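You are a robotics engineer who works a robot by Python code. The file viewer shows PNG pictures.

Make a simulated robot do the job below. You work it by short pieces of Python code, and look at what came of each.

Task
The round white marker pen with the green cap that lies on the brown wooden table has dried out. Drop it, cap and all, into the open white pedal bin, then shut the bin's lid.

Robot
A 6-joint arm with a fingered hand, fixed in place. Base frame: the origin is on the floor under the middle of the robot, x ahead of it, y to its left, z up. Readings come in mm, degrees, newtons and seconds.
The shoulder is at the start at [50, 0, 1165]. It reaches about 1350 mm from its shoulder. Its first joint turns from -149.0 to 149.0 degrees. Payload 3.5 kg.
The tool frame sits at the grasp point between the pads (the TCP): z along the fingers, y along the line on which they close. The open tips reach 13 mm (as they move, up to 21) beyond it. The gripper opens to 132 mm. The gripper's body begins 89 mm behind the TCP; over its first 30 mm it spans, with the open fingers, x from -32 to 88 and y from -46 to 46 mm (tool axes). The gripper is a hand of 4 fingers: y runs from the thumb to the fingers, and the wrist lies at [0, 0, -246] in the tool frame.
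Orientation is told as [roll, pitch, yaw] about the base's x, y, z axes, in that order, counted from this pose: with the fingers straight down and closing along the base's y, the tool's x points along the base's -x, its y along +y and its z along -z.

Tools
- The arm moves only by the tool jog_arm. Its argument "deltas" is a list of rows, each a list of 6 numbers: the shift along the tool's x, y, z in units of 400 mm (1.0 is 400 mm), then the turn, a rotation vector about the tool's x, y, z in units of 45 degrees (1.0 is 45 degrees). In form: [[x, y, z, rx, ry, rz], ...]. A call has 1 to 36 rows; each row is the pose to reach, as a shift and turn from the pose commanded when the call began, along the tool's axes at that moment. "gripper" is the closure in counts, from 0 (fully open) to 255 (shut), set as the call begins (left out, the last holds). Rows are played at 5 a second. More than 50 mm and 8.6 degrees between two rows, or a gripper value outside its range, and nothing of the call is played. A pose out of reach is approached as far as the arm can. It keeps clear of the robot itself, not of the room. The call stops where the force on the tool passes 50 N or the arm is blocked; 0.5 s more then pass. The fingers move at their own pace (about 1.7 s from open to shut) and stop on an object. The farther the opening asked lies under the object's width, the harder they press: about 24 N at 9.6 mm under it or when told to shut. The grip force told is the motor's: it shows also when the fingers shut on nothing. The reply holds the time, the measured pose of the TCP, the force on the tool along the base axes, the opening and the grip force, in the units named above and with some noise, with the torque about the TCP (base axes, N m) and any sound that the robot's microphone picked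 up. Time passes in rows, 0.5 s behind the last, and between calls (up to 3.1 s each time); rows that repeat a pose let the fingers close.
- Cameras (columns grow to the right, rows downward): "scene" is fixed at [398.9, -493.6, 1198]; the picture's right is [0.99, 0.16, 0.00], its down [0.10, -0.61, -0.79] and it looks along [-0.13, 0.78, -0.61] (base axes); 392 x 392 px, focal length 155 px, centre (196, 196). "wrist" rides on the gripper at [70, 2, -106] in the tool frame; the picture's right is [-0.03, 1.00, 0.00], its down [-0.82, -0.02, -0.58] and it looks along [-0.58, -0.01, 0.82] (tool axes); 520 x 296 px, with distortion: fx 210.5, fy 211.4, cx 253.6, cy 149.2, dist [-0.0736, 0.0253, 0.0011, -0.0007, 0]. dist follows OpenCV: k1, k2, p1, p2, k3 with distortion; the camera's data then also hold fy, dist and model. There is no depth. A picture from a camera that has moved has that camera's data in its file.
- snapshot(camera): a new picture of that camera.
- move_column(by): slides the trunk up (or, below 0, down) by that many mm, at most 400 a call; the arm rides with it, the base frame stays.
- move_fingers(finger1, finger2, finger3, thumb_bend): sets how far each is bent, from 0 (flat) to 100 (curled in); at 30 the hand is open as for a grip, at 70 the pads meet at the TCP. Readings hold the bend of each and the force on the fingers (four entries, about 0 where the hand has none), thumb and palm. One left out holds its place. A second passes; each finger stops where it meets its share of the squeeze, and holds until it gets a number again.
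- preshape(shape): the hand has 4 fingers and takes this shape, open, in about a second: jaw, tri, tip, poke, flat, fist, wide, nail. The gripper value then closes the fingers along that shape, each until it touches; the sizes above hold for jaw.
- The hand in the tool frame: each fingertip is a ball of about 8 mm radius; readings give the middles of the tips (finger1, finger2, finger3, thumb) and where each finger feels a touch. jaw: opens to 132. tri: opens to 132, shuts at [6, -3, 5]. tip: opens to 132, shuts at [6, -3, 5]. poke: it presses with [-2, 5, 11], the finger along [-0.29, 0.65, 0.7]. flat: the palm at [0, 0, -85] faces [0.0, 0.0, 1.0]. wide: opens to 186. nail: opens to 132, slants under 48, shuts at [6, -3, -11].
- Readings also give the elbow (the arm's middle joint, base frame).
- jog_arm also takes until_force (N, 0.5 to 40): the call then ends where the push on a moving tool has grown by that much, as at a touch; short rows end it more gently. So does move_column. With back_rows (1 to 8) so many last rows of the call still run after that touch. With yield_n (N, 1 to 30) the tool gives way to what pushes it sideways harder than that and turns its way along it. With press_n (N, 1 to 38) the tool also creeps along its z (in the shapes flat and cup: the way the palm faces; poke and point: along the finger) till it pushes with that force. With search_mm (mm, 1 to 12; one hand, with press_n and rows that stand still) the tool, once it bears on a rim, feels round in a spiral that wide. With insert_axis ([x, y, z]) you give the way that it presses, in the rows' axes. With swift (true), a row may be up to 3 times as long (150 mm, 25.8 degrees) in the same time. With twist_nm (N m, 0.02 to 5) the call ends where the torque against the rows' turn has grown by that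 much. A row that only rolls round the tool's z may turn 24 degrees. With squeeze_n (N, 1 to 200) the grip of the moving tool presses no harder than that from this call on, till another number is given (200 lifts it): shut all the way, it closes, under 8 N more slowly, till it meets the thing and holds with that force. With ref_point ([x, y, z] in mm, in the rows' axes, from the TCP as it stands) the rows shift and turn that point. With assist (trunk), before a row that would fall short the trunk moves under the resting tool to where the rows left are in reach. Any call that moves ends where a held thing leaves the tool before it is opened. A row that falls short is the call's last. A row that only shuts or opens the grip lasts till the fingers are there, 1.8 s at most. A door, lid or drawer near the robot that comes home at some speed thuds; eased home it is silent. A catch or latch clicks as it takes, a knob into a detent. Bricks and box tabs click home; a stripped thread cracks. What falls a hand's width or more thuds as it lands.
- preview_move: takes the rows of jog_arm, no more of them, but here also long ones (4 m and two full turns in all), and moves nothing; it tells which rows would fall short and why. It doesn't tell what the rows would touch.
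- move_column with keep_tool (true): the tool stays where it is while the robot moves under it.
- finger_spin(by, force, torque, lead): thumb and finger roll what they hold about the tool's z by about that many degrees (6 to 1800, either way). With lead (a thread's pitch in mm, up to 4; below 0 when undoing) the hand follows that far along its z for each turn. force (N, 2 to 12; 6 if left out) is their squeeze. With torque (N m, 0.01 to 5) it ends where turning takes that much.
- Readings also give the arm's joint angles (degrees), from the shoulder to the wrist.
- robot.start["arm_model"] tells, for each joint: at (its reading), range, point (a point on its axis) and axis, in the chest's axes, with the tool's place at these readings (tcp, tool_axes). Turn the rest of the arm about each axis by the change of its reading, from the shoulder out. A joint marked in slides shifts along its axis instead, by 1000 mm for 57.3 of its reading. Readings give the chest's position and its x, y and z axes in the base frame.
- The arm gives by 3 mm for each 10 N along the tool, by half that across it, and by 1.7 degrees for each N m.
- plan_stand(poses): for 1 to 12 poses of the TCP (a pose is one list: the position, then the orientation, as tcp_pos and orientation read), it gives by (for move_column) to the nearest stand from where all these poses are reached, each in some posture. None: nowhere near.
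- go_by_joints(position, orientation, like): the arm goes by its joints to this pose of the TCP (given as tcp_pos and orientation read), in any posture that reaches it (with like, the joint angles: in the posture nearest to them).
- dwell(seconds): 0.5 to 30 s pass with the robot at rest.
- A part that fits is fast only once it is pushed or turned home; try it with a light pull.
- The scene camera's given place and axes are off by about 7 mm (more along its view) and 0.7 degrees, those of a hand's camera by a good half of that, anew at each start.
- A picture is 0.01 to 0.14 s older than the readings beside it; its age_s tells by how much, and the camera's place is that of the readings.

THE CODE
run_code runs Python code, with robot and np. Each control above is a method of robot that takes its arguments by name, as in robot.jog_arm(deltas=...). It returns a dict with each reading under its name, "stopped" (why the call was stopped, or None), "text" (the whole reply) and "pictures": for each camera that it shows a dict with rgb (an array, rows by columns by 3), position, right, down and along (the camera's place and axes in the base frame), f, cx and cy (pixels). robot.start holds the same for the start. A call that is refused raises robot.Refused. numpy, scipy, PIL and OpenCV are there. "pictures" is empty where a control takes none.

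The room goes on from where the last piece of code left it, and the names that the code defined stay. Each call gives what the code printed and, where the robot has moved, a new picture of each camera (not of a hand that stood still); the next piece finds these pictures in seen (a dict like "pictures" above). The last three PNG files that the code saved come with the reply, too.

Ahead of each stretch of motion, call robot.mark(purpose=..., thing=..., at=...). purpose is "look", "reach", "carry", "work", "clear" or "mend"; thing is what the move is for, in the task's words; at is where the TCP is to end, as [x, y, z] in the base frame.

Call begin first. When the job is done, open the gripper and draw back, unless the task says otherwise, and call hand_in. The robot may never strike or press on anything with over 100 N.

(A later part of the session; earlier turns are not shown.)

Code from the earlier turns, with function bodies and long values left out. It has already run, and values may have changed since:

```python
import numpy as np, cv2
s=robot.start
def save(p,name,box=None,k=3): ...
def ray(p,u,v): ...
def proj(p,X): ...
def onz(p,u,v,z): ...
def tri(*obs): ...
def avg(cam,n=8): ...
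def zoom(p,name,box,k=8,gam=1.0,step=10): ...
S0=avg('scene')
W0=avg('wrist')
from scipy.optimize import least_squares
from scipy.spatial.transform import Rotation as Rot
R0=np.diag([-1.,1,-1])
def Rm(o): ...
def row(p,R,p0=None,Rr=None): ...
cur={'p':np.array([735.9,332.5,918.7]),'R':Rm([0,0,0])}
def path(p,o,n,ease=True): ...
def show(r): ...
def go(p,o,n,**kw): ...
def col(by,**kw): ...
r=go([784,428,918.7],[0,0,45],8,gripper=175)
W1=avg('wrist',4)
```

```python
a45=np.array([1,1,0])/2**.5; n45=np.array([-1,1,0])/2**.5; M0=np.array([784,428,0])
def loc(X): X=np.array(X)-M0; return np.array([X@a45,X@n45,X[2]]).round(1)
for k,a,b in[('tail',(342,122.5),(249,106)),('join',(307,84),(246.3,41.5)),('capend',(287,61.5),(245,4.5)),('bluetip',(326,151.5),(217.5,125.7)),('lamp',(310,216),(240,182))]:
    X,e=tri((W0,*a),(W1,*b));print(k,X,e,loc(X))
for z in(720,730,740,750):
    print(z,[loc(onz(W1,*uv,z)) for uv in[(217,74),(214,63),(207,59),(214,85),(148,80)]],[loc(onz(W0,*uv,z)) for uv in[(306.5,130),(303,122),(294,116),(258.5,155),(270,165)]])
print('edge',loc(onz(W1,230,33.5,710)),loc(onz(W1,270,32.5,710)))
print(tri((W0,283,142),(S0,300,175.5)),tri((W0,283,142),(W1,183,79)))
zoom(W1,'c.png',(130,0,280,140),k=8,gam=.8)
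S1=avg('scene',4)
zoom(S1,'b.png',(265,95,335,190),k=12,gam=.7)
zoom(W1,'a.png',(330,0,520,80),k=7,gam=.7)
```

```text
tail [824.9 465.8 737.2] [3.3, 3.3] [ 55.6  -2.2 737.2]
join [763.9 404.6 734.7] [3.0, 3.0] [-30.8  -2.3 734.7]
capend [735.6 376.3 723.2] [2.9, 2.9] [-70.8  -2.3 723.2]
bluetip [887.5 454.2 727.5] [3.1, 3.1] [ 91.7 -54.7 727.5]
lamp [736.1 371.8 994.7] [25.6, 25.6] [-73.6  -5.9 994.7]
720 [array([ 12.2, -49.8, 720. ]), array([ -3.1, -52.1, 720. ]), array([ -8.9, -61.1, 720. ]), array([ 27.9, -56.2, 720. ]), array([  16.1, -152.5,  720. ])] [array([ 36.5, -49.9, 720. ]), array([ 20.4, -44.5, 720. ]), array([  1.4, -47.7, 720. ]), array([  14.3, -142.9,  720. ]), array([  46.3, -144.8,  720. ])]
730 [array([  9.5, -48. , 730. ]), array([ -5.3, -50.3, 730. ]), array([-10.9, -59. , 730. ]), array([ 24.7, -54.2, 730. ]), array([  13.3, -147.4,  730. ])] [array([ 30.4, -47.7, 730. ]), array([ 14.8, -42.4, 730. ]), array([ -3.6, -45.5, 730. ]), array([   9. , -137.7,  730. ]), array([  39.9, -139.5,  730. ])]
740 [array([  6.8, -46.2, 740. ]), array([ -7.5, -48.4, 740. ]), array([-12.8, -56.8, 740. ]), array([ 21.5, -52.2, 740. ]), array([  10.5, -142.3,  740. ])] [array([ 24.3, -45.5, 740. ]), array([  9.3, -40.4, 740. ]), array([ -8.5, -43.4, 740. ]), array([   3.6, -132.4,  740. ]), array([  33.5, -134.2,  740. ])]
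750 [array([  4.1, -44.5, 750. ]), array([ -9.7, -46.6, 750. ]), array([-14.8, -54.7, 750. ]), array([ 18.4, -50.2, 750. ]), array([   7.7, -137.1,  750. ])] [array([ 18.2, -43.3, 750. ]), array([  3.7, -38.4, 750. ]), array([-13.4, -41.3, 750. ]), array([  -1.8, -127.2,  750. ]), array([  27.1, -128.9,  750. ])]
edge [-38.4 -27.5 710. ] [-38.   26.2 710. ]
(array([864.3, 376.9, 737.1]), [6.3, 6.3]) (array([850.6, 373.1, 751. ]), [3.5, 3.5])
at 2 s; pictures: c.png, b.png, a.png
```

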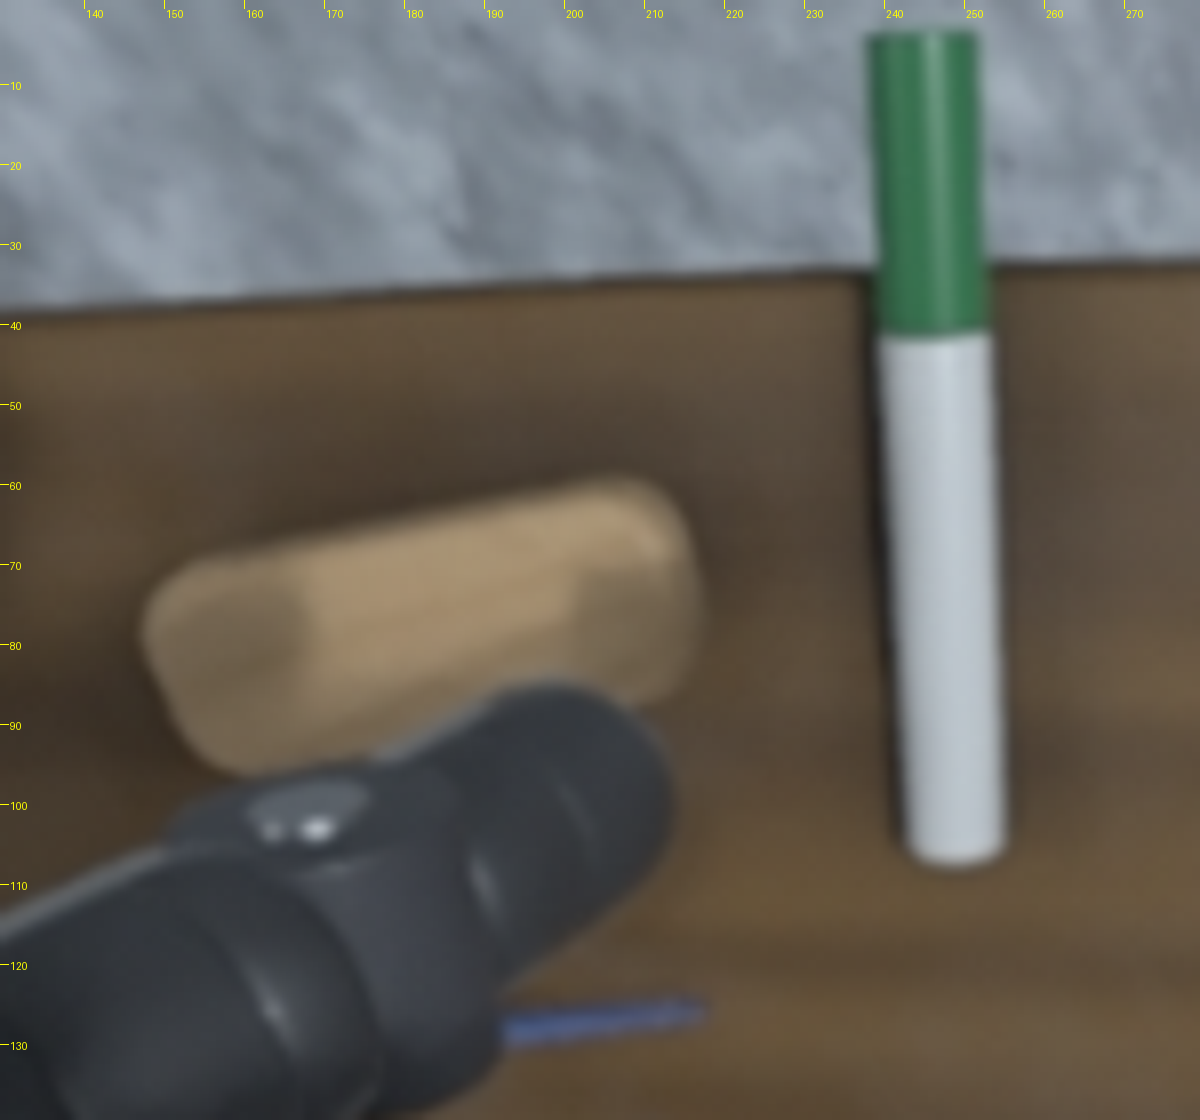

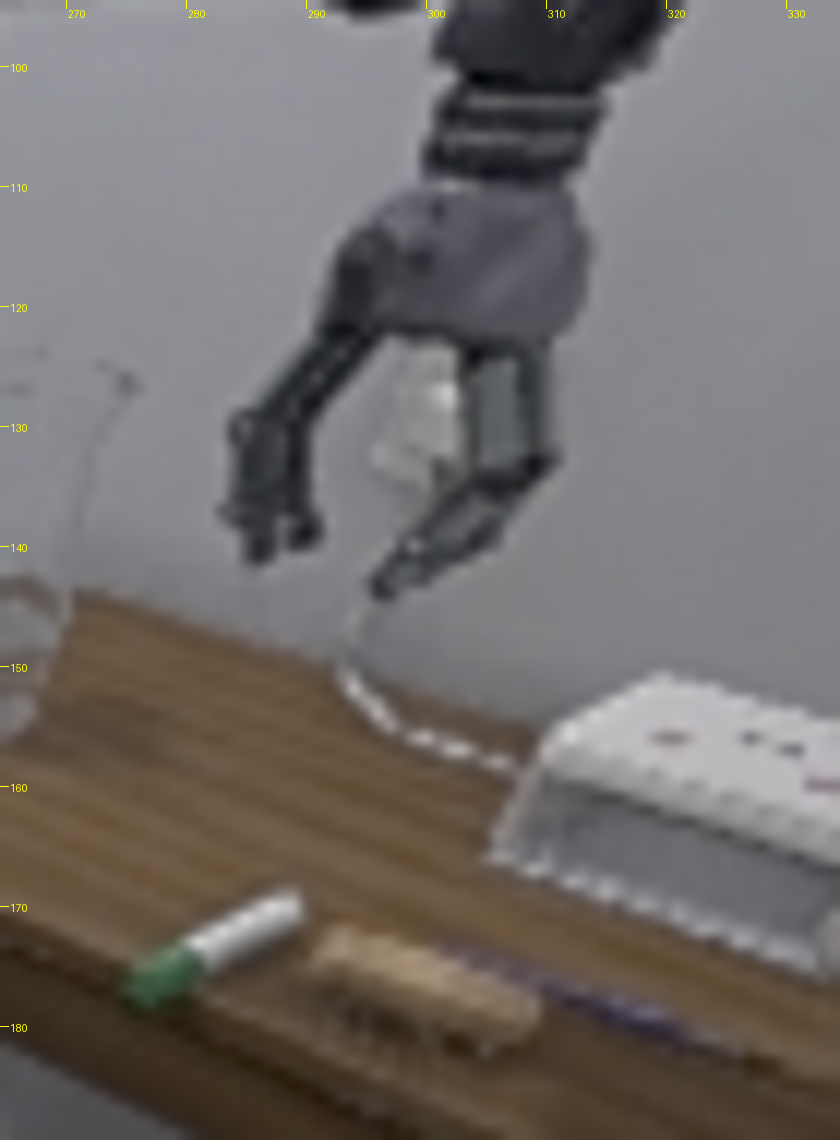

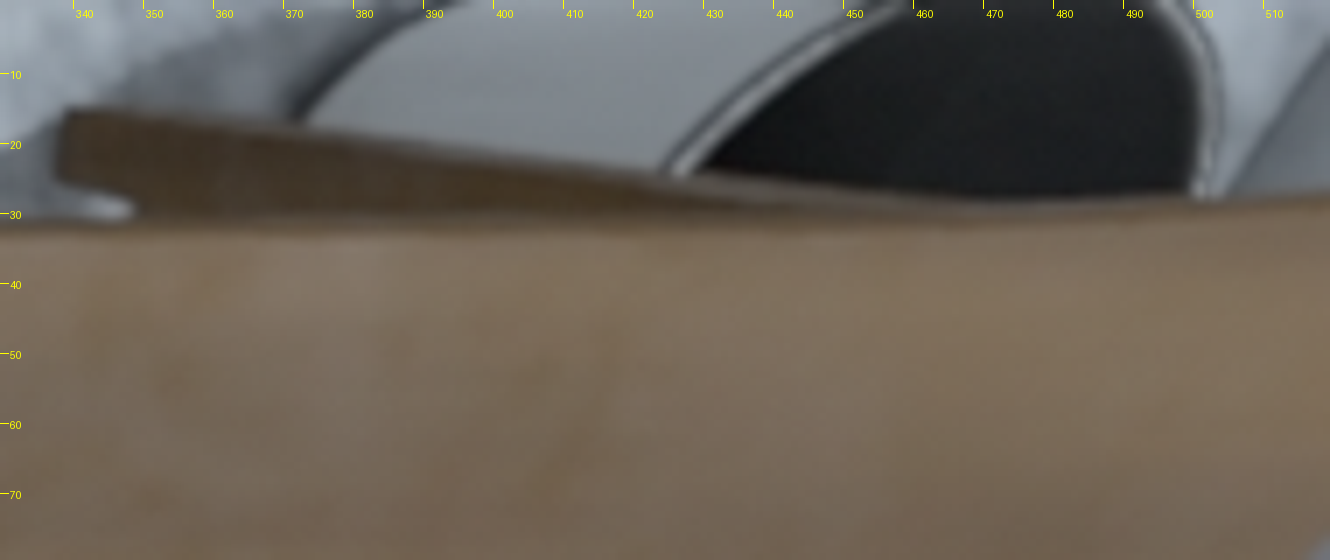

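```python
r1=r
r=col(-115)
r2=r
W2=avg('wrist',6)
zoom(W2,'c.png',(110,0,370,180),k=5,gam=.8)
```

```text
{'stopped': None, 'time_s': 3.9, 'tcp_pos': [784.2, 429.9, 803.4], 'orientation': [0.0, 0.2, 44.8], 'ft_force': [0.5, -0.1, -0.2], 'finger_gap': 41.8, 'grip_force': 0.0, 'fingertips': [[17.8, 28.5, 4.8], [-17.5, 27.3, 5.6], [-18.7, -27.0, 5.4], [17.8, -28.5, 4.9]], 'finger forces': [0.1, 0.0, 0.0, 0.0, 0.0, 0.0], 'joint angles': [-30.3, 0.0, 10.6, 10.7, 0.1, -90.2, -104.5], 'chest position': [0.3, 0.2, 1048.9]}
at 4 s; pictures: scene, wrist, c.png
```

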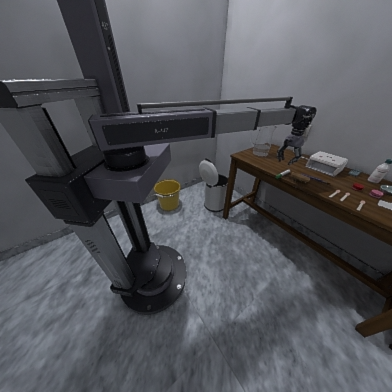

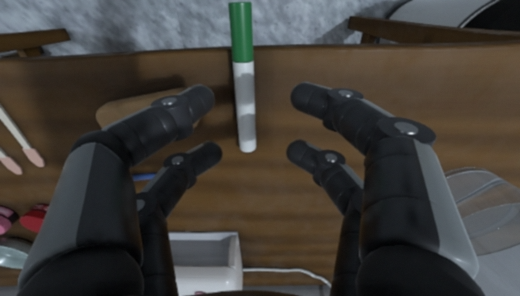

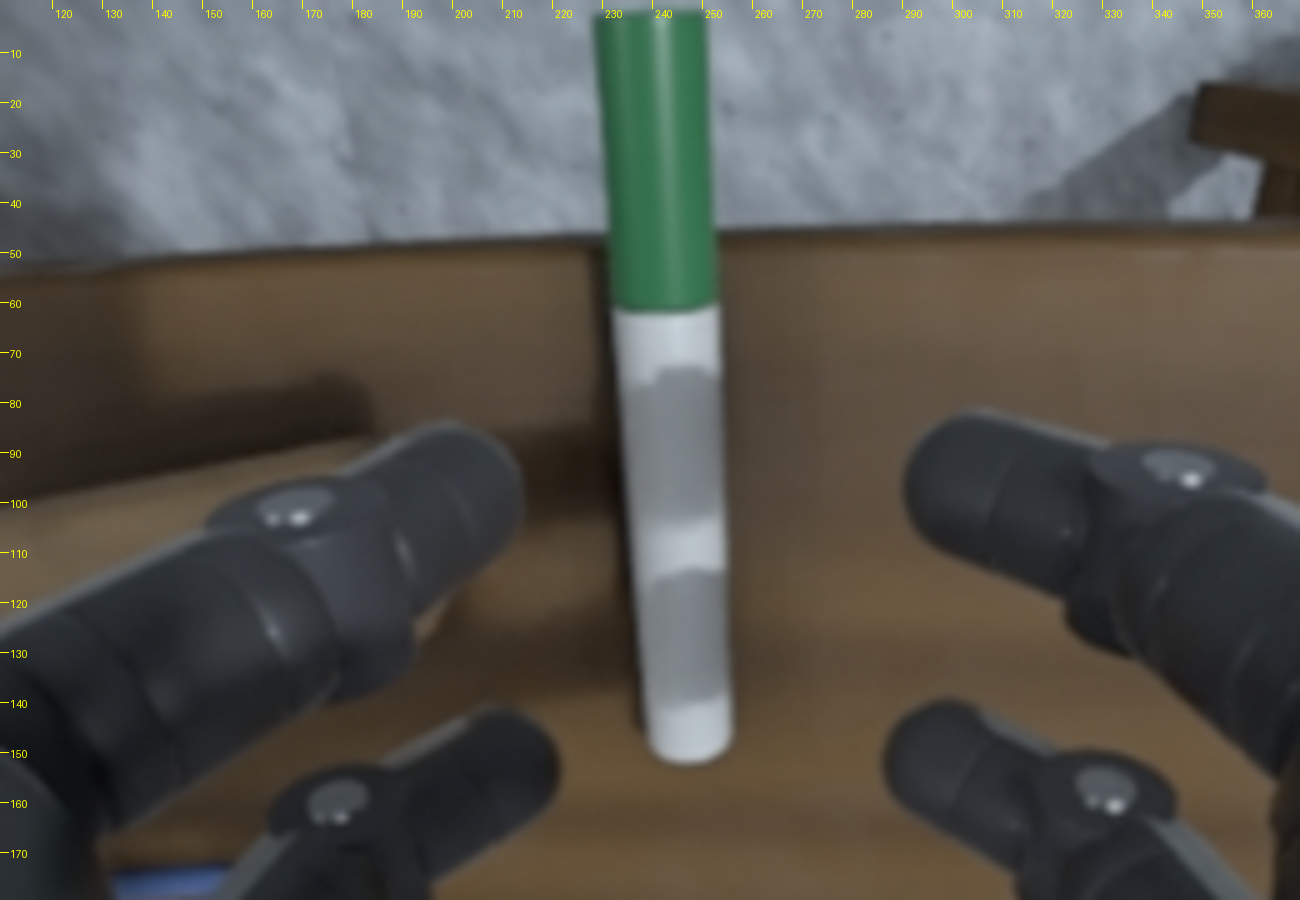

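```python
zoom(W2,'a.png',(0,60,260,230),k=5,gam=.6)
zoom(W1,'b.png',(0,20,260,190),k=5,gam=.7)
for k,a,b in[('tail',(249,106),(247.3,150)),('join',(246.3,41.5),(243,62)),('capend',(245,4.5),(240,2.5))]:
    X,e=tri((W1,*a),(W2,*b));print(k,X,e,loc(X))
for W,rr in((W0,s),(W1,r1),(W2,r2)):
    R=Rm(rr['orientation']);p=np.array(rr['tcp_pos'])
    print([proj(W,p+R@np.array(t)).round(1) for t in rr['fingertips']], R.T@(W['position']-p))
```

```text
tail [829.9 465.3 729.1] [0.3, 0.3] [ 58.8  -6.1 729.1]
join [765.1 401.7 741.7] [0.1, 0.1] [-32.   -5.2 741.7]
capend [737.  375.2 762.5] [0.2, 0.2] [-70.6  -4.1 762.5]
[array([377.2, 108.9]), array([362.9, 157.3]), array([147.8, 160.7]), array([130.3, 113.6])] [  69.61261995    1.9        -107.42166049]
[array([296.8, 112.9]), array([291.2, 162.5]), array([211.4, 163.7]), array([198.8, 115.5])] [  71.37375442    3.42911923 -105.25150033]
[array([301.5, 111.6]), array([294. , 159.3]), array([213.9, 162.6]), array([202.9, 113.9])] [  70.38117936    1.87694935 -106.05496996]
at 4 s; pictures: a.png, b.png
```

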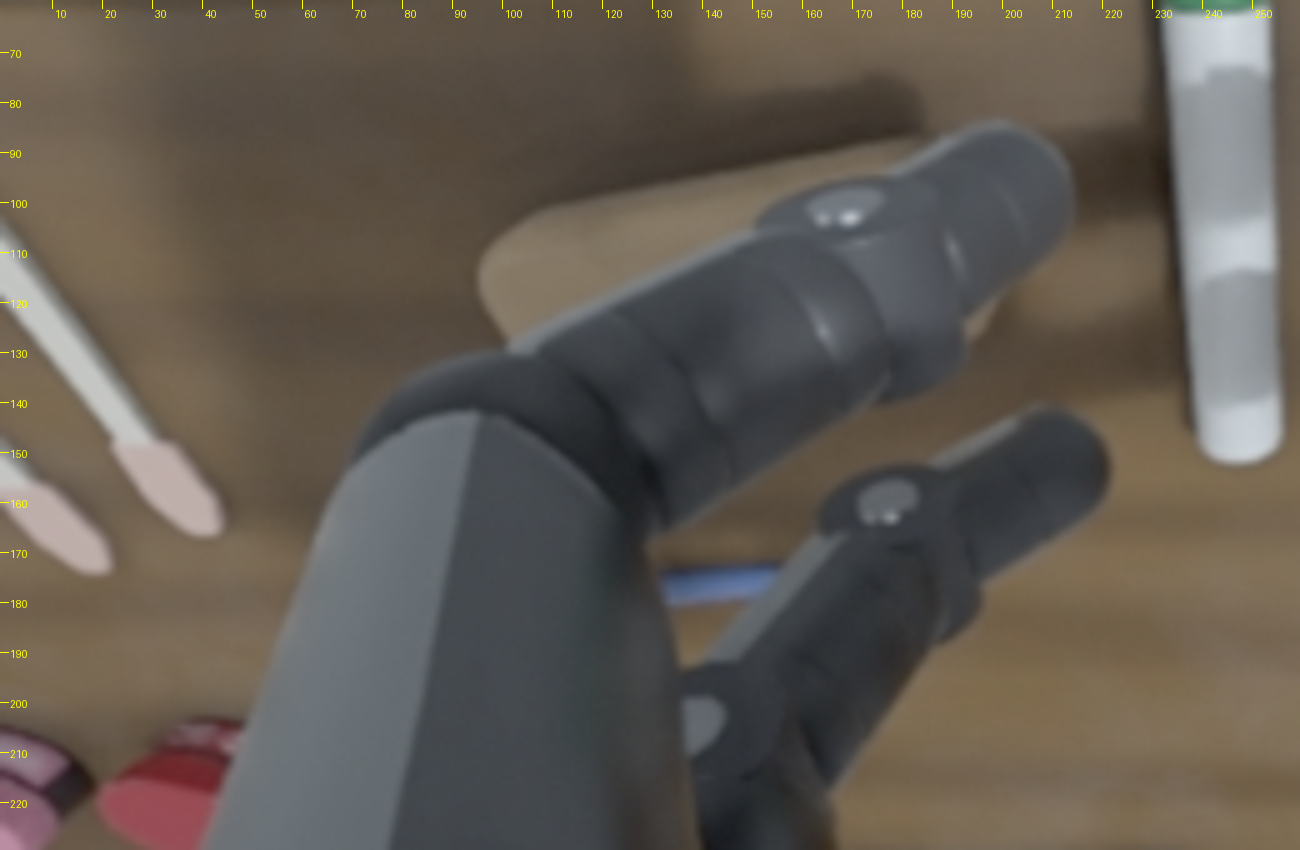

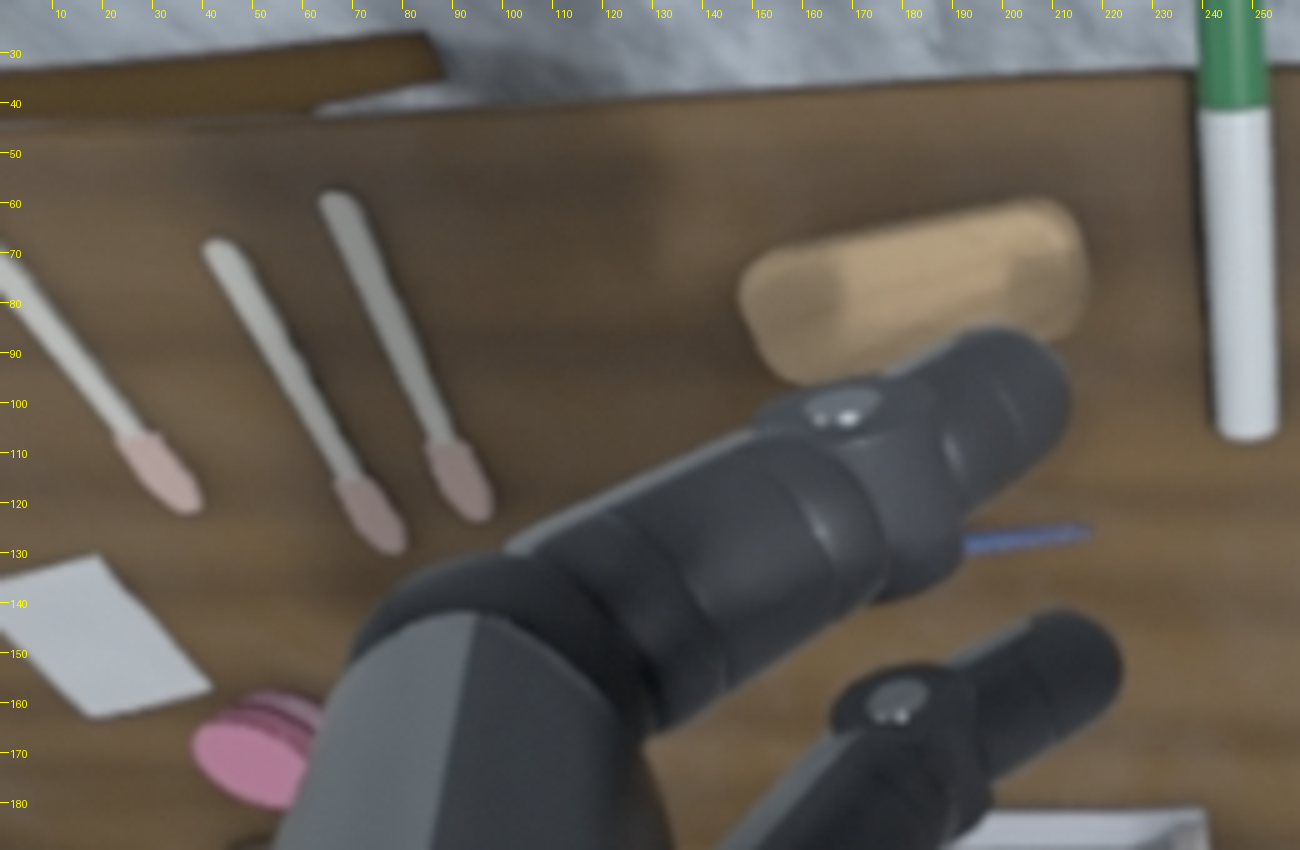

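```python
def camR(p): return np.array([p['right'],p['down'],p['along']],float).T
def corr(p,e):
    q=dict(p);R=camR(p);Rn=R@Rot.from_rotvec(np.radians(e[3:6])).as_matrix()
    q['position']=np.array(p['position'])+R@e[:3];q['right'],q['down'],q['along']=Rn.T;return q
views={'S':S0,'0':W0,'1':W1,'2':W2}
feat={
'tail':{'S':(289,169.8),'0':(342,122.5),'1':(249,105.5),'2':(247.3,149)},
'join':{'S':(280.8,173.8),'0':(307.3,84),'1':(246.3,41.5),'2':(243,62)},
'capend':{'S':(276,176.8),'0':(287.5,61.5),'1':(245,3.8),'2':(240,2)},
's1a':{'S':(329.5,196.3),'0':(206.8,179.2),'1':(66.5,59.5)},
's1b':{'S':(337.7,190.7),'0':(239.5,200.7),'1':(91.7,115.5),'2':(33.5,157)},
's2a':{'S':(340.7,199.8),'0':(199.5,192.7),'1':(43,69)},
's2b':{'S':(347.3,193.4),'0':(232.5,211),'1':(74,122.3),'2':(11.5,165)},
's3b':{'S':(362.2,201.5),'0':(209,220),'1':(31.5,114)},
'blue':{'0':(326,151.5),'1':(217.5,125.7)},
'paperA':{'S':(379.5,199.3),'0':(208,233),'1':(19,130.5)},
'paperB':{'0':(226.7,241.8),'1':(42,157)},
'paperC':{'0':(217.3,251.2),'1':(17.5,163)},
'leg':{'S':(224.8,218),'1':(338,20),'2':(349,22)},
}
tipobs=[('1',[18,28,5],(301.5,97)),('1',[-18,28,5],(296.5,152)),('1',[-18,-28,5],(211.5,153.5)),('1',[18,-28.5,5],(199,100)),
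('0',[18,74,5],(386,97)),('0',[-18,74,5],(368,151.5)),('0',[-18,-74,5],(142,156)),('0',[18,-74,5],(121,104))]
nomc=np.array([70,2,-106.])
Rc=Rm([0,-0.1,0]).T@camR(W0)
print(Rc)
def toolcam(e):
    p=dict(W0);p['position']=nomc;p['right'],p['down'],p['along']=Rc.T;return corr(p,e)
names=list(feat)
X0=np.array([tri(*[(views[v],*uv) for v,uv in feat[n].items()])[0] for n in names])
def res(q,wt):
    ew,es=q[:6],q[6:12];pe=q[12:30].reshape(3,6);X=q[30:].reshape(-1,3)
    V={'S':corr(S0,es)}
    for i,v in enumerate('012'):V[v]=corr(corr(views[v],pe[i]),ew)
    o=[ew[:3]/3,ew[3:]/.4,es[:2]/5,es[2:3]/8,es[3:]/.6,(pe[:,:3]/.5).ravel(),(pe[:,3:]/.08).ravel()]
    for n,x in zip(names,X):
        for v,uv in feat[n].items(): o.append((proj(V[v],x)-uv)/(2 if n=='leg' else .8))
    o.append([X[names.index('leg')][2]/5])
    zt=[X[names.index(n)][2] for n in('s1a','s2a','paperA','paperB','paperC')];o.append((np.array(zt)-np.mean(zt))/1.5)
    zt2=[X[names.index(n)][2] for n in('tail','join','capend')];o.append((np.array(zt2)-np.mean(zt)-[9,17,13])/4)
    tc=toolcam(ew)
    for v,t,uv in tipobs:o.append((proj(tc,t)-uv)*wt)
    return np.concatenate(o)
for wt in(0,.5):
    f=least_squares(res,np.r_[np.zeros(30),X0.ravel()],args=(wt,));q=f.x
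    print(wt,f.cost,q[:12].round(2))
    for n,x in zip(names,q[30:].reshape(-1,3)):print(' ',n,x.round(1),loc(x))
    print([(proj(toolcam(q[:6]),t)-uv).round(1) for v,t,uv in tipobs])
    if wt==0:qa=q.copy()
```

```text
[[-2.67992610e-02 -8.17505985e-01 -5.75373712e-01]
 [ 9.99700000e-01 -2.16000000e-02 -1.57000000e-02]
 [ 4.46774191e-04 -5.75674060e-01  8.17705461e-01]]
0 24.327921079118134 [ 1.49  4.65  3.45 -0.33 -0.34 -0.13  0.35 -0.38  0.34  0.38 -0.21  0.74]
  tail [838.1 472.8 722.1] [ 69.9  -6.6 722.1]
  join [772.5 408.1 727. ] [-22.2  -5.9 727. ]
  capend [742.5 378.3 721.3] [-64.4  -5.8 721.3]
  s1a [969.3 229.4 711.4] [  -9.4 -271.4  711.4]
  s1b [1037.2  290.4  711. ] [  81.8 -276.3  711. ]
  s2a [1008.5  206.8  711.4] [   2.3 -315.2  711.4]
  s2b [1073.9  271.4  710. ] [  94.2 -315.7  710. ]
  s3b [1106.5  210.3  710.9] [  74.1 -381.9  710.9]
  blue [904.5 461.  712.2] [108.6 -61.9 712.2]
  paperA [1161.3  201.   712.7] [ 106.3 -427.3  712.7]
  paperB [1201.3  245.9  711.6] [ 166.3 -423.8  711.6]
  paperC [1253.2  212.5  711.6] [ 179.4 -484.1  711.6]
  leg [5.272e+02 6.860e+02 1.000e-01] [8.00e-01 3.64e+02 1.00e-01]
[array([-0.1,  3.3]), array([-0.6,  0.4]), array([-0.7,  0.5]), array([1.8, 2.7]), array([-4. ,  2.4]), array([-3. , -0.4]), array([ 1.6, -0.7]), array([2.8, 1.6])]
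0.5 26.770267627219294 [ 1.12  5.3   5.99 -0.21 -0.26 -0.1   0.57  0.02  0.78  0.33 -0.21  0.82]
  tail [839.6 473.9 719.4] [ 71.7  -6.9 719.4]
  join [773.9 409.1 724.2] [-20.5  -6.3 724.2]
  capend [743.8 379.1 718.5] [-63.   -6.1 718.5]
  s1a [971.  229.9 708.5] [  -7.8 -272.3  708.5]
  s1b [1038.9  291.1  708.2] [  83.5 -277.   708.2]
  s2a [1010.2  207.3  708.5] [   3.9 -316.   708.5]
  s2b [1075.7  272.1  707.1] [  96.  -316.5  707.1]
  s3b [1108.4  210.9  707.8] [  75.9 -382.9  707.8]
  blue [905.9 461.9 709.8] [110.1 -62.3 709.8]
  paperA [1163.1  201.7  709.7] [ 108.  -428.1  709.7]
  paperB [1202.8  246.7  708.7] [ 167.9 -424.3  708.7]
  paperC [1254.5  213.4  708.7] [ 180.9 -484.5  708.7]
  leg [526.9 685.9   0. ] [  0.6 364.1   0. ]
[array([1.2, 1.5]), array([ 0.5, -0.1]), array([-1.3,  0.1]), array([1., 1.]), array([-1.1,  0.6]), array([-0.8, -1. ]), array([-0.2, -1.1]), array([ 0.3, -0. ])]
at 4 s; pictures: none, as the robot has not moved
```

```python
EW,ES=q[:6].copy(),q[6:12].copy();pe=q[12:30].reshape(3,6)
C0,C1,C2=[corr(corr(views[v],pe[i]),EW) for i,v in enumerate('012')];CS=corr(S0,ES)
for z in(730,736,742,748):
    print(z,'W1',[loc(onz(C1,*uv,z))[:2].tolist() for uv in[(217.3,75),(215,64),(207,59),(214,85),(147.5,79)]])
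    print(z,'W0',[loc(onz(C0,*uv,z))[:2].tolist() for uv in[(306.5,130),(303,122),(294,116),(258.5,155)]])
    print(z,'W2',[loc(onz(C2,*uv,z))[:2].tolist() for uv in[(183,87),(198,123),(95,115)]],'S',[loc(onz(CS,*uv,z))[:2].tolist() for uv in[(293,171.8),(300,175)]])
print('edge',loc(onz(C2,225,46.5,708)),loc(onz(C2,260,45.5,708)))
tc=toolcam(EW)
def onx(p,u,v,x):
    o,d=ray(p,u,v);return (o+d*(x-o[0])/d[0]).round(1)
for x in(-10,-8):
  print('far finger',x,[onx(tc,*uv,x) for uv in[(177.5,160),(163,162),(139,204),(150,180),(142,191)]])
print('near',[onx(tc,*uv,28) for uv in[(168,101),(151,104),(101,130)]])
print('marker width',np.linalg.norm(onz(C2,233,70,717)-onz(C2,253.5,70,717)),np.linalg.norm(onz(C2,231.5,52,717)-onz(C2,253.3,52,717)))
for z in (717,):
    print([loc(onz(C2,*uv,z)) for uv in[(240,2),(242.5,60.5),(247.3,149)]])
```

```text
730 W1 [[19.7, -48.3], [4.9, -49.6], [-2.0, -59.4], [33.5, -54.7], [20.8, -148.2]]
730 W0 [[35.2, -54.1], [19.7, -48.9], [1.4, -52.0], [14.0, -143.8]]
730 W2 [[-2.9, -59.0], [32.5, -52.0], [20.2, -150.7]] S [[47.0, -45.7], [41.2, -90.4]]
736 W1 [[18.0, -47.2], [3.5, -48.5], [-3.2, -58.1], [31.6, -53.5], [19.1, -145.0]]
736 W0 [[31.5, -52.8], [16.4, -47.6], [-1.5, -50.6], [10.8, -140.7]]
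736 W2 [[-4.8, -56.8], [29.4, -50.1], [17.4, -145.4]] S [[34.5, -49.9], [28.8, -94.1]]
742 W1 [[16.4, -46.1], [2.2, -47.3], [-4.4, -56.8], [29.6, -52.3], [17.4, -141.9]]
742 W0 [[27.9, -51.4], [13.0, -46.4], [-4.5, -49.3], [7.6, -137.5]]
742 W2 [[-6.8, -54.7], [26.2, -48.2], [14.7, -140.2]] S [[22.0, -54.2], [16.4, -97.8]]
748 W1 [[14.7, -45.0], [0.8, -46.2], [-5.6, -55.5], [27.7, -51.1], [15.7, -138.8]]
748 W0 [[24.2, -50.1], [9.7, -45.1], [-7.4, -48.0], [4.4, -134.3]]
748 W2 [[-8.7, -52.6], [23.1, -46.3], [12.0, -135.0]] S [[9.6, -58.5], [4.0, -101.5]]
edge [-30.4 -22.1 708. ] [-30.3   8.6 708. ]
far finger -10 [array([-10. , -42.7, -11.4]), array([-10. , -50.7, -13. ]), array([-10. , -51.1, -43. ]), array([-10. , -52.3, -27.5]), array([-10. , -53.2, -35.1])]
far finger -8 [array([ -8. , -41.5, -14. ]), array([ -8. , -49.2, -15.5]), array([ -8. , -49.6, -44.7]), array([ -8. , -50.7, -29.6]), array([ -8. , -51.6, -37. ])]
near [array([ 28. , -35.8, -18.4]), array([ 28. , -42.4, -21. ]), array([ 28. , -51.7, -42.5])]
marker width 18.148356884468352 18.48659470231831
[array([-63. ,  -6.3, 717. ]), array([-20. ,  -6.9, 717. ]), array([ 73.3,  -7. , 717. ])]
at 4 s; pictures: none, as the robot has not moved
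```

```python
G=M0+a45*-34.5+n45*-6.6
robot.mark(purpose='reach',thing='white marker pen with the green cap',at=[float(G[0]),float(G[1]),722])
r=go([G[0],G[1],cur['p'][2]],[0,0,45],3,gripper=190)
print(loc(r['tcp_pos']))
r=col(-53)
print(loc(r['tcp_pos']))
W3=avg('wrist',4);C3=corr(W3,EW)
zoom(W3,'c.png',(110,20,370,240),k=5,gam=.7)
```

```text
{'stopped': None, 'time_s': 5.0, 'tcp_pos': [764.0, 400.9, 802.8], 'orientation': [0.0, 0.2, 44.8], 'ft_force': [-0.1, 0.5, -0.4], 'finger_gap': 33.2, 'grip_force': 0.1, 'fingertips': [[18.2, 24.3, 5.8], [-17.6, 23.8, 5.2], [-17.8, -25.2, 5.2], [18.5, -25.4, 4.2]], 'finger forces': [0.0, 0.0, 0.0, 0.0, 0.0, 0.0], 'joint angles': [-29.3, 0.0, 9.7, 9.8, 0.1, -90.2, -105.5], 'chest position': [-0.2, 0.4, 1049.6]}
[-33.3  -5.  802.8]
{'stopped': None, 'time_s': 6.0, 'tcp_pos': [762.9, 400.9, 749.3], 'orientation': [0.0, 0.2, 44.8], 'ft_force': [-0.7, 0.0, -0.4], 'finger_gap': 33.3, 'grip_force': 0.2, 'fingertips': [[18.2, 24.3, 5.8], [-17.6, 23.8, 5.2], [-17.8, -25.2, 5.2], [18.5, -25.4, 4.2]], 'finger forces': [0.1, 0.0, 0.1, 0.0, 0.1, 0.0], 'joint angles': [-29.3, 0.0, 9.7, 9.8, 0.1, -90.2, -105.5], 'chest position': [0.2, -0.2, 996.7]}
[-34.1  -4.2 749.3]
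at 6 s; pictures: scene, wrist, c.png
```

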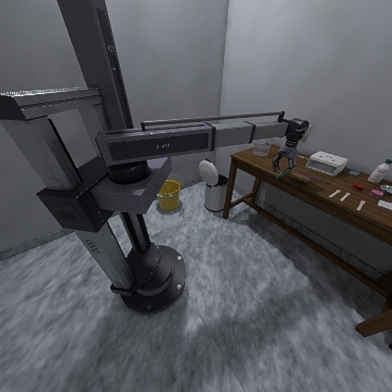

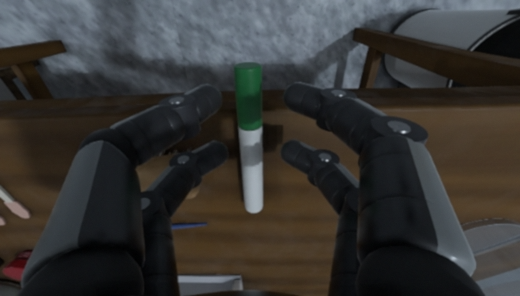

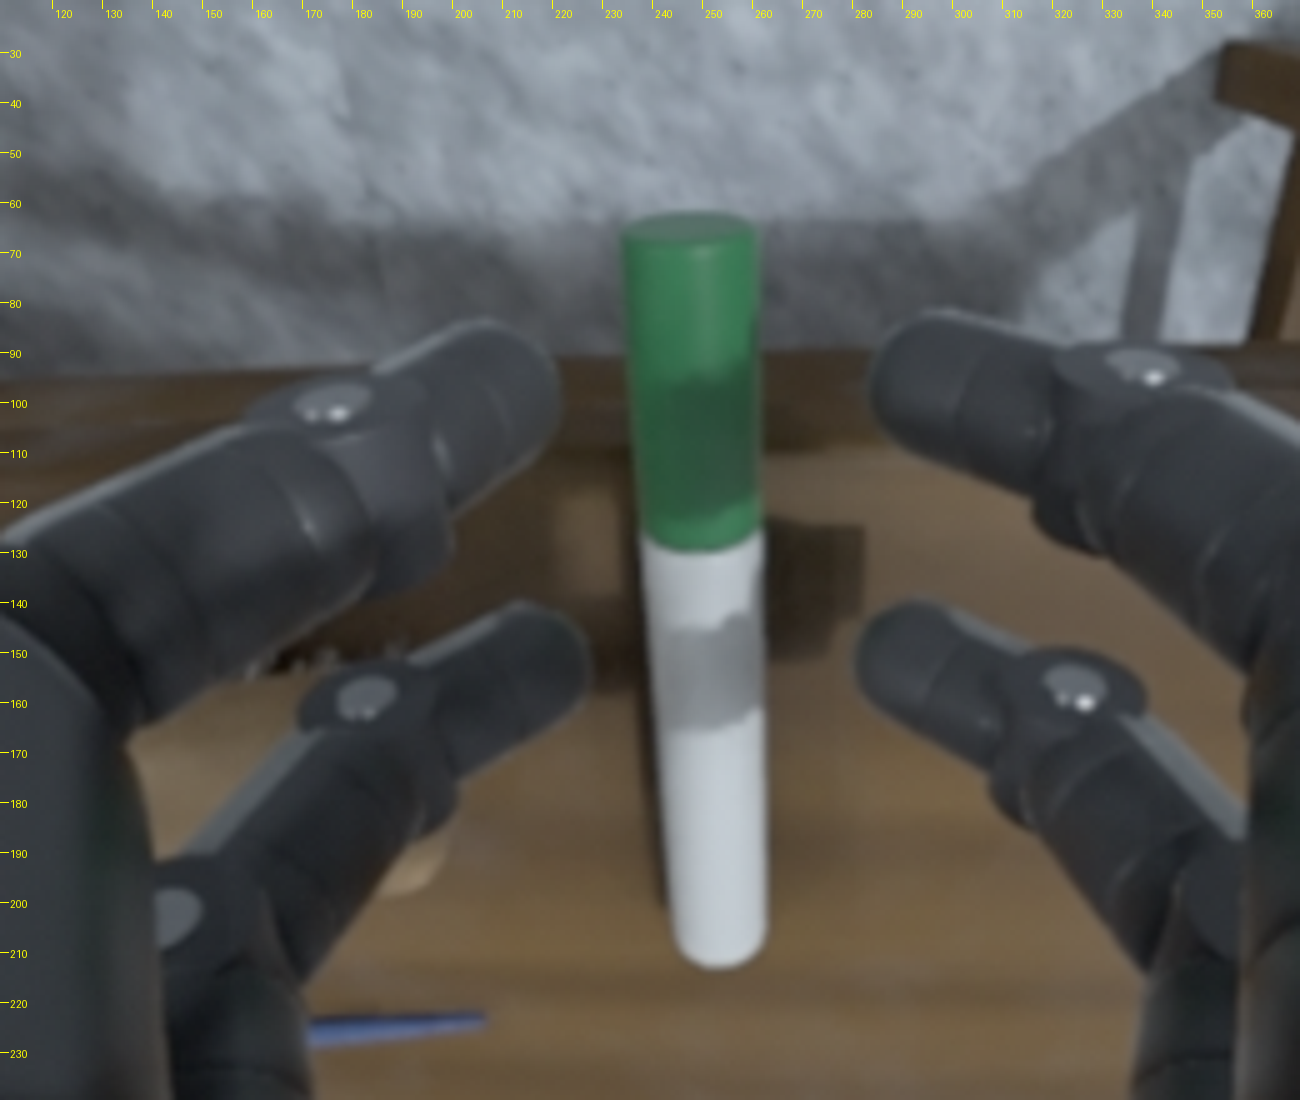

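```python
for k,a,b,c in[('tail',(249,105.5),(247.3,149),(253.5,207.5)),('join',(246.3,41.5),(243,62),(249.7,130)),('capend',(245,3.8),(240,2),(247.7,65.5))]:
    X,e=tri((C1,*a),(C2,*b),(C3,*c));print(k,X,e,loc(X))
print(tri((C1,217.5,125.7),(C3,207.5,223.3)))
for z in(712,717,722):
    print(z,loc(onz(C3,234.3,67,z)),loc(onz(C3,261.3,66,z)),loc(onz(C2,228.7,3,z)),loc(onz(C2,251.2,2.5,z)))
print(loc(C3['position']),loc(W3['position']-Rm([0,.2,44.8])@nomc))
```

```text
tail [839.5 473.7 718.7] [0.3, 0.4, 0.2] [ 71.6  -6.9 718.7]
join [774.  408.8 724.9] [0.2, 0.4, 0.6] [-20.6  -6.5 724.9]
capend [744.2 379.  715. ] [0.4, 0.2, 0.4] [-62.8  -6.5 715. ]
(array([906.6, 462.7, 708.1]), [0.5, 0.5])
712 [-61.4 -15.9 712. ] [-61.5   2.  712. ] [-62.7 -15.5 712. ] [-62.5   2.1 712. ]
717 [-62.6 -15.4 717. ] [-62.7   1.8 717. ] [-62.7 -15.  717. ] [-62.4   2.2 717. ]
722 [-63.8 -14.9 722. ] [-64.    1.7 722. ] [-62.6 -14.5 722. ] [-62.4   2.2 722. ]
[-96.2  -1.7 855.7] [-34.4  -4.9 751.4]
at 6 s; pictures: none, as the robot has not moved
```

```python
r=col(-27.5,until_force=2.5)
print(loc(r['tcp_pos']),r['text'])
```

```text
{'stopped': None, 'time_s': 8.2, 'tcp_pos': [763.3, 399.1, 724.2], 'orientation': [0.0, 0.2, 44.8], 'ft_force': [0.4, 0.6, -0.1], 'finger_gap': 33.3, 'grip_force': 0.1, 'fingertips': [[18.2, 24.3, 5.8], [-17.6, 23.8, 5.2], [-17.8, -25.2, 5.2], [18.5, -25.4, 4.2]], 'finger forces': [0.0, 0.0, 0.0, 0.1, 0.0, 0.0], 'joint angles': [-29.3, 0.0, 9.7, 9.8, 0.1, -90.2, -105.5], 'chest position': [1.1, -0.5, 969.7]}
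[-35.1  -5.8 724.2] time_s: 8.2
tcp_pos: [763.3, 399.1, 724.2]
orientation: [0.0, 0.2, 44.8]
ft_force: [0.4, 0.6, -0.1]
wrist_torque: [0.0, 0.04, 0.0]
finger_gap: 33.3
grip_force: 0.1
shape: jaw
bend: [60.0, 60.0, 60.0, 60.0]
finger forces: [0.0, 0.0, 0.0, 0.1, 0.0, 0.0]
fingertips: [[18.2, 24.3, 5.8], [-17.6, 23.8, 5.2], [-17.8, -25.2, 5.2], [18.5, -25.4, 4.2]]
joint angles: [-29.3, 0.0, 9.7, 9.8, 0.1, -90.2, -105.5]
elbow: [675.8, 350.6, 969.0]
trunk travel left (down, up): [-635.0, 335.0]
chest position: [1.1, -0.5, 969.7]
chest axes: [[1.0, 0.0, 0.0], [0.0, 1.0, 0.0], [0.0, 0.0, 1.0]]
at 8 s; pictures: scene, wrist
```

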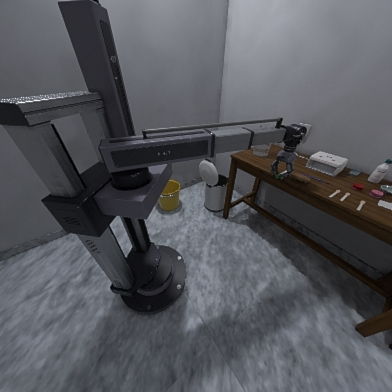

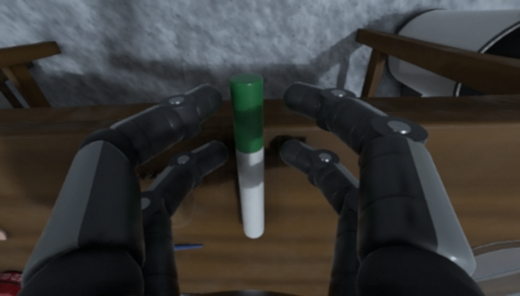

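```python
robot.mark(purpose='reach',thing='white marker pen with the green cap',at=[763.5,400,723])
r=robot.jog_arm(deltas=[[0]*6]*2,gripper=255,squeeze_n=10);show(r)
W4=avg('wrist',3);zoom(W4,'c.png',(150,50,350,250),k=5,gam=.7)
```

```text
{'stopped': None, 'time_s': 9.7, 'tcp_pos': [763.3, 399.1, 724.3], 'orientation': [0.0, 0.2, 44.8], 'ft_force': [-0.2, 0.8, 0.8], 'finger_gap': 13.7, 'grip_force': 9.7, 'fingertips': [[17.7, 13.6, 4.9], [-18.7, 13.6, 5.6], [-17.8, -13.9, 5.2], [17.7, -13.6, 4.7]], 'finger forces': [8.6, 8.9, 9.1, 0.1, 8.6, 0.1], 'joint angles': [-29.3, 0.0, 9.7, 9.8, 0.1, -90.2, -105.5], 'chest position': [1.1, -0.5, 969.7]}
at 10 s; pictures: scene, wrist, c.png
```

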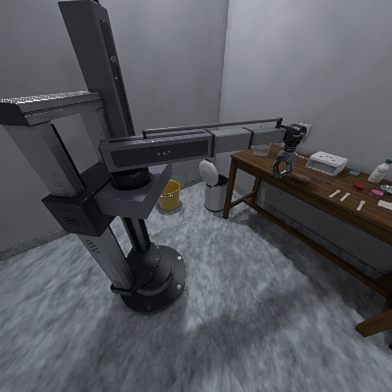

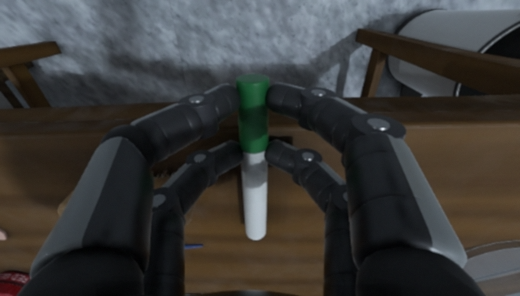

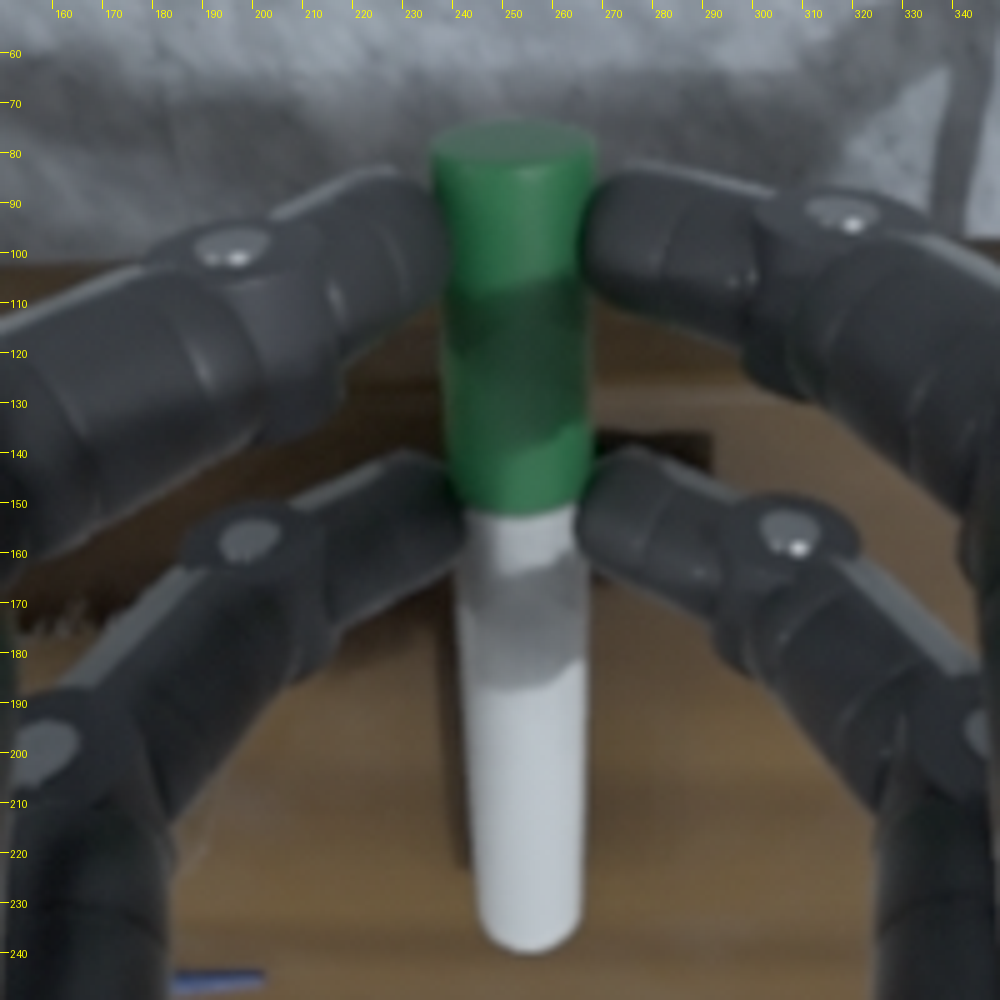

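```python
robot.mark(purpose='carry',thing='white marker pen with the green cap',at=[763.5,400,813])
r=col(90)
W5=avg('wrist',4);C5=corr(W5,EW)
zoom(W5,'c.png',(330,0,520,296),k=4,gam=.7)
P=np.array([onz(CS,*uv,0)[:2] for uv in[(203.5,204.5),(206,208.5),(210,210.8),(215,211.5),(219,211),(222.5,209.5)]])
f=least_squares(lambda q:np.linalg.norm(P-q[:2],axis=1)-q[2],[370,900,120]);print(f.x,f.fun)
for z in(320,330,340,350):
    P=np.array([onz(CS,*uv,z)[:2] for uv in[(218,173.7),(222,174.8),(226,177),(227.5,181),(225.5,184.7),(222,186),(217,186),(213,186)]])
    g=least_squares(lambda q:np.linalg.norm(P-q[:2],axis=1)-q[2],[370,900,120]);print(z,g.x.round(),onz(CS,208,185.3,z).round())
    P=np.array([onz(C1,*uv,z)[:2] for uv in[(422,24),(432,14),(443,6),(454,0),(498,0),(503,10),(504,20),(503,27)]])
    g=least_squares(lambda q:np.linalg.norm(P-q[:2],axis=1)-q[2],[370,900,120]);print('   w',g.x.round(),g.fun.round())
print('jug',onz(CS,261,156,708),onz(CS,253,152,708),onz(CS,268,153,708),'corner',onz(CS,230,155,708),onz(CS,271,144,708))
```

```text
{'stopped': None, 'time_s': 11.3, 'tcp_pos': [763.3, 400.2, 813.7], 'orientation': [0.0, 0.2, 44.8], 'ft_force': [-0.4, -0.8, 0.3], 'finger_gap': 13.7, 'grip_force': 10.0, 'fingertips': [[17.7, 13.6, 4.9], [-18.7, 13.6, 5.6], [-17.8, -13.9, 5.2], [17.7, -13.6, 4.7]], 'finger forces': [8.6, 9.0, 9.0, 0.0, 8.5, 0.0], 'joint angles': [-29.3, 0.0, 9.7, 9.8, 0.0, -90.2, -105.5], 'chest position': [0.1, 0.3, 1059.8]}
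[380.41430872 917.04843414 127.37452539] [ 0.16195803 -0.88406881  1.32053957 -0.37330177 -0.58023586  0.35510883]
320 [376. 949. 130.] [304. 827. 320.]
   w [388. 915. 138.] [-0.  0. -0.  0.  0. -1. -0.  0.]
330 [377. 933. 128.] [305. 812. 330.]
   w [393. 908. 136.] [-0.  0. -0.  0.  0. -1. -0.  0.]
340 [377. 916. 127.] [306. 797. 340.]
   w [398. 900. 134.] [-0.  0. -0.  0.  0. -1. -0.  0.]
350 [377. 900. 125.] [307. 782. 350.]
   w [403. 893. 132.] [-0.  0. -0.  0.  0. -1. -0.  0.]
jug [712.67219044 704.94492589 708.        ] [662.67603575 779.85584306 708.        ] [777.75775384 772.91120285 708.        ] corner [477.02832152 695.20901605 708.        ] [847.47294574 992.6245567  708.        ]
at 11 s; pictures: scene, wrist, c.png
```

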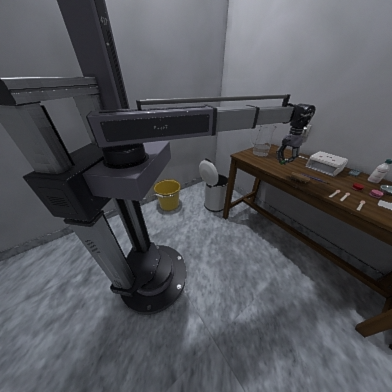

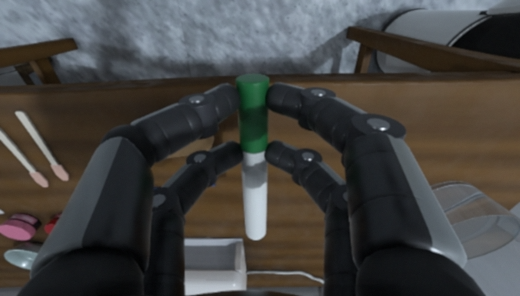

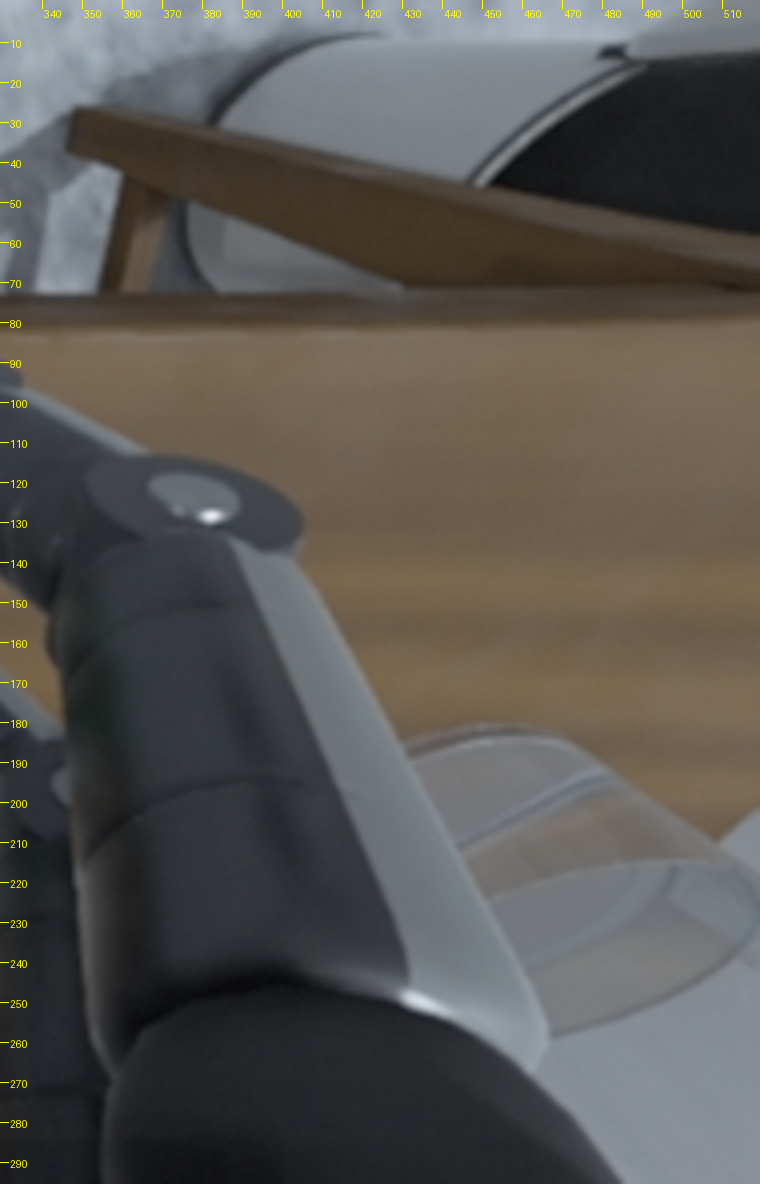

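```python
SH=np.array([50.,0])
def arcrows(r1,b1,yaw1,n):
    v=cur['p'][:2]-SH;r0=np.linalg.norm(v);b0=np.degrees(np.arctan2(v[1],v[0]))
    y0=Rot.from_matrix(cur['R']@R0).as_euler('xyz',degrees=True)[2];rows=[]
    for i in range(1,n+1):
        t=i/n;t=.4*t+.6*(3*t*t-2*t**3)
        rr=r0+(r1-r0)*t;b=np.radians(b0+(b1-b0)*t)
        p=np.r_[SH+rr*np.array([np.cos(b),np.sin(b)]),cur['p'][2]];R=Rm([0,0,y0+(yaw1-y0)*t]);rows.append(row(p,R))
    return rows,p,R
rows,pe_,Re_=arcrows(770,66,58,15)
print(pe_,np.linalg.norm(np.diff(np.array([[0]*6]+rows)[:,:3],axis=0),axis=1)*400)
print(robot.preview_move(deltas=rows)['text'])
```

```text
[363.18721517 703.43000238 813.2       ] [18.09400275 25.34490482 31.41705983 36.31194795 40.03809192 42.60961733
 44.044822   44.36475467 43.59180267 41.74828852 38.85507462 34.93017582
 29.98737925 24.03487101 17.07386968]
every row is in reach
fingertips at the last pose, as now bent (base frame): [[342.0, 697.0, 808.0], [361.0, 728.0, 808.0], [384.0, 713.0, 808.0], [365.0, 682.0, 808.0]]
at 11 s; pictures: scene, wrist
```

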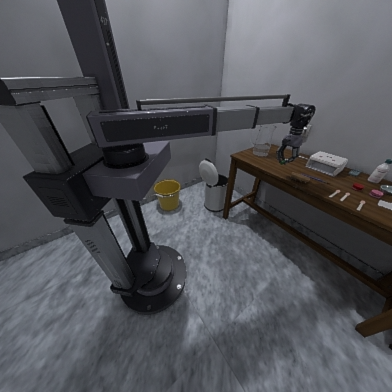

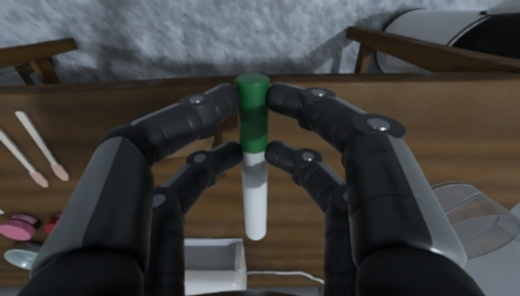

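```python
robot.mark(purpose='carry',thing='white marker pen with the green cap',at=[372,900,480])
r=robot.jog_arm(deltas=rows);cur['p']=pe_;cur['R']=Re_;show(r)
W6=avg('wrist',6);C6=corr(W6,EW)
zoom(W6,'c.png',(140,0,370,180),k=6,gam=.7)
```

```text
{'stopped': None, 'time_s': 14.8, 'tcp_pos': [360.2, 706.2, 813.6], 'orientation': [0.0, 0.1, 57.7], 'ft_force': [-0.5, 0.4, 0.3], 'finger_gap': 13.7, 'grip_force': 9.8, 'fingertips': [[17.7, 13.6, 4.9], [-18.7, 13.6, 5.6], [-17.8, -13.9, 5.2], [17.7, -13.6, 4.7]], 'finger forces': [8.3, 8.7, 8.9, 0.1, 8.3, 0.1], 'joint angles': [-66.2, 0.0, 8.3, 8.4, 0.0, -90.0, -81.5], 'chest position': [0.0, 0.2, 1060.1]}
at 15 s; pictures: scene, wrist, c.png
```

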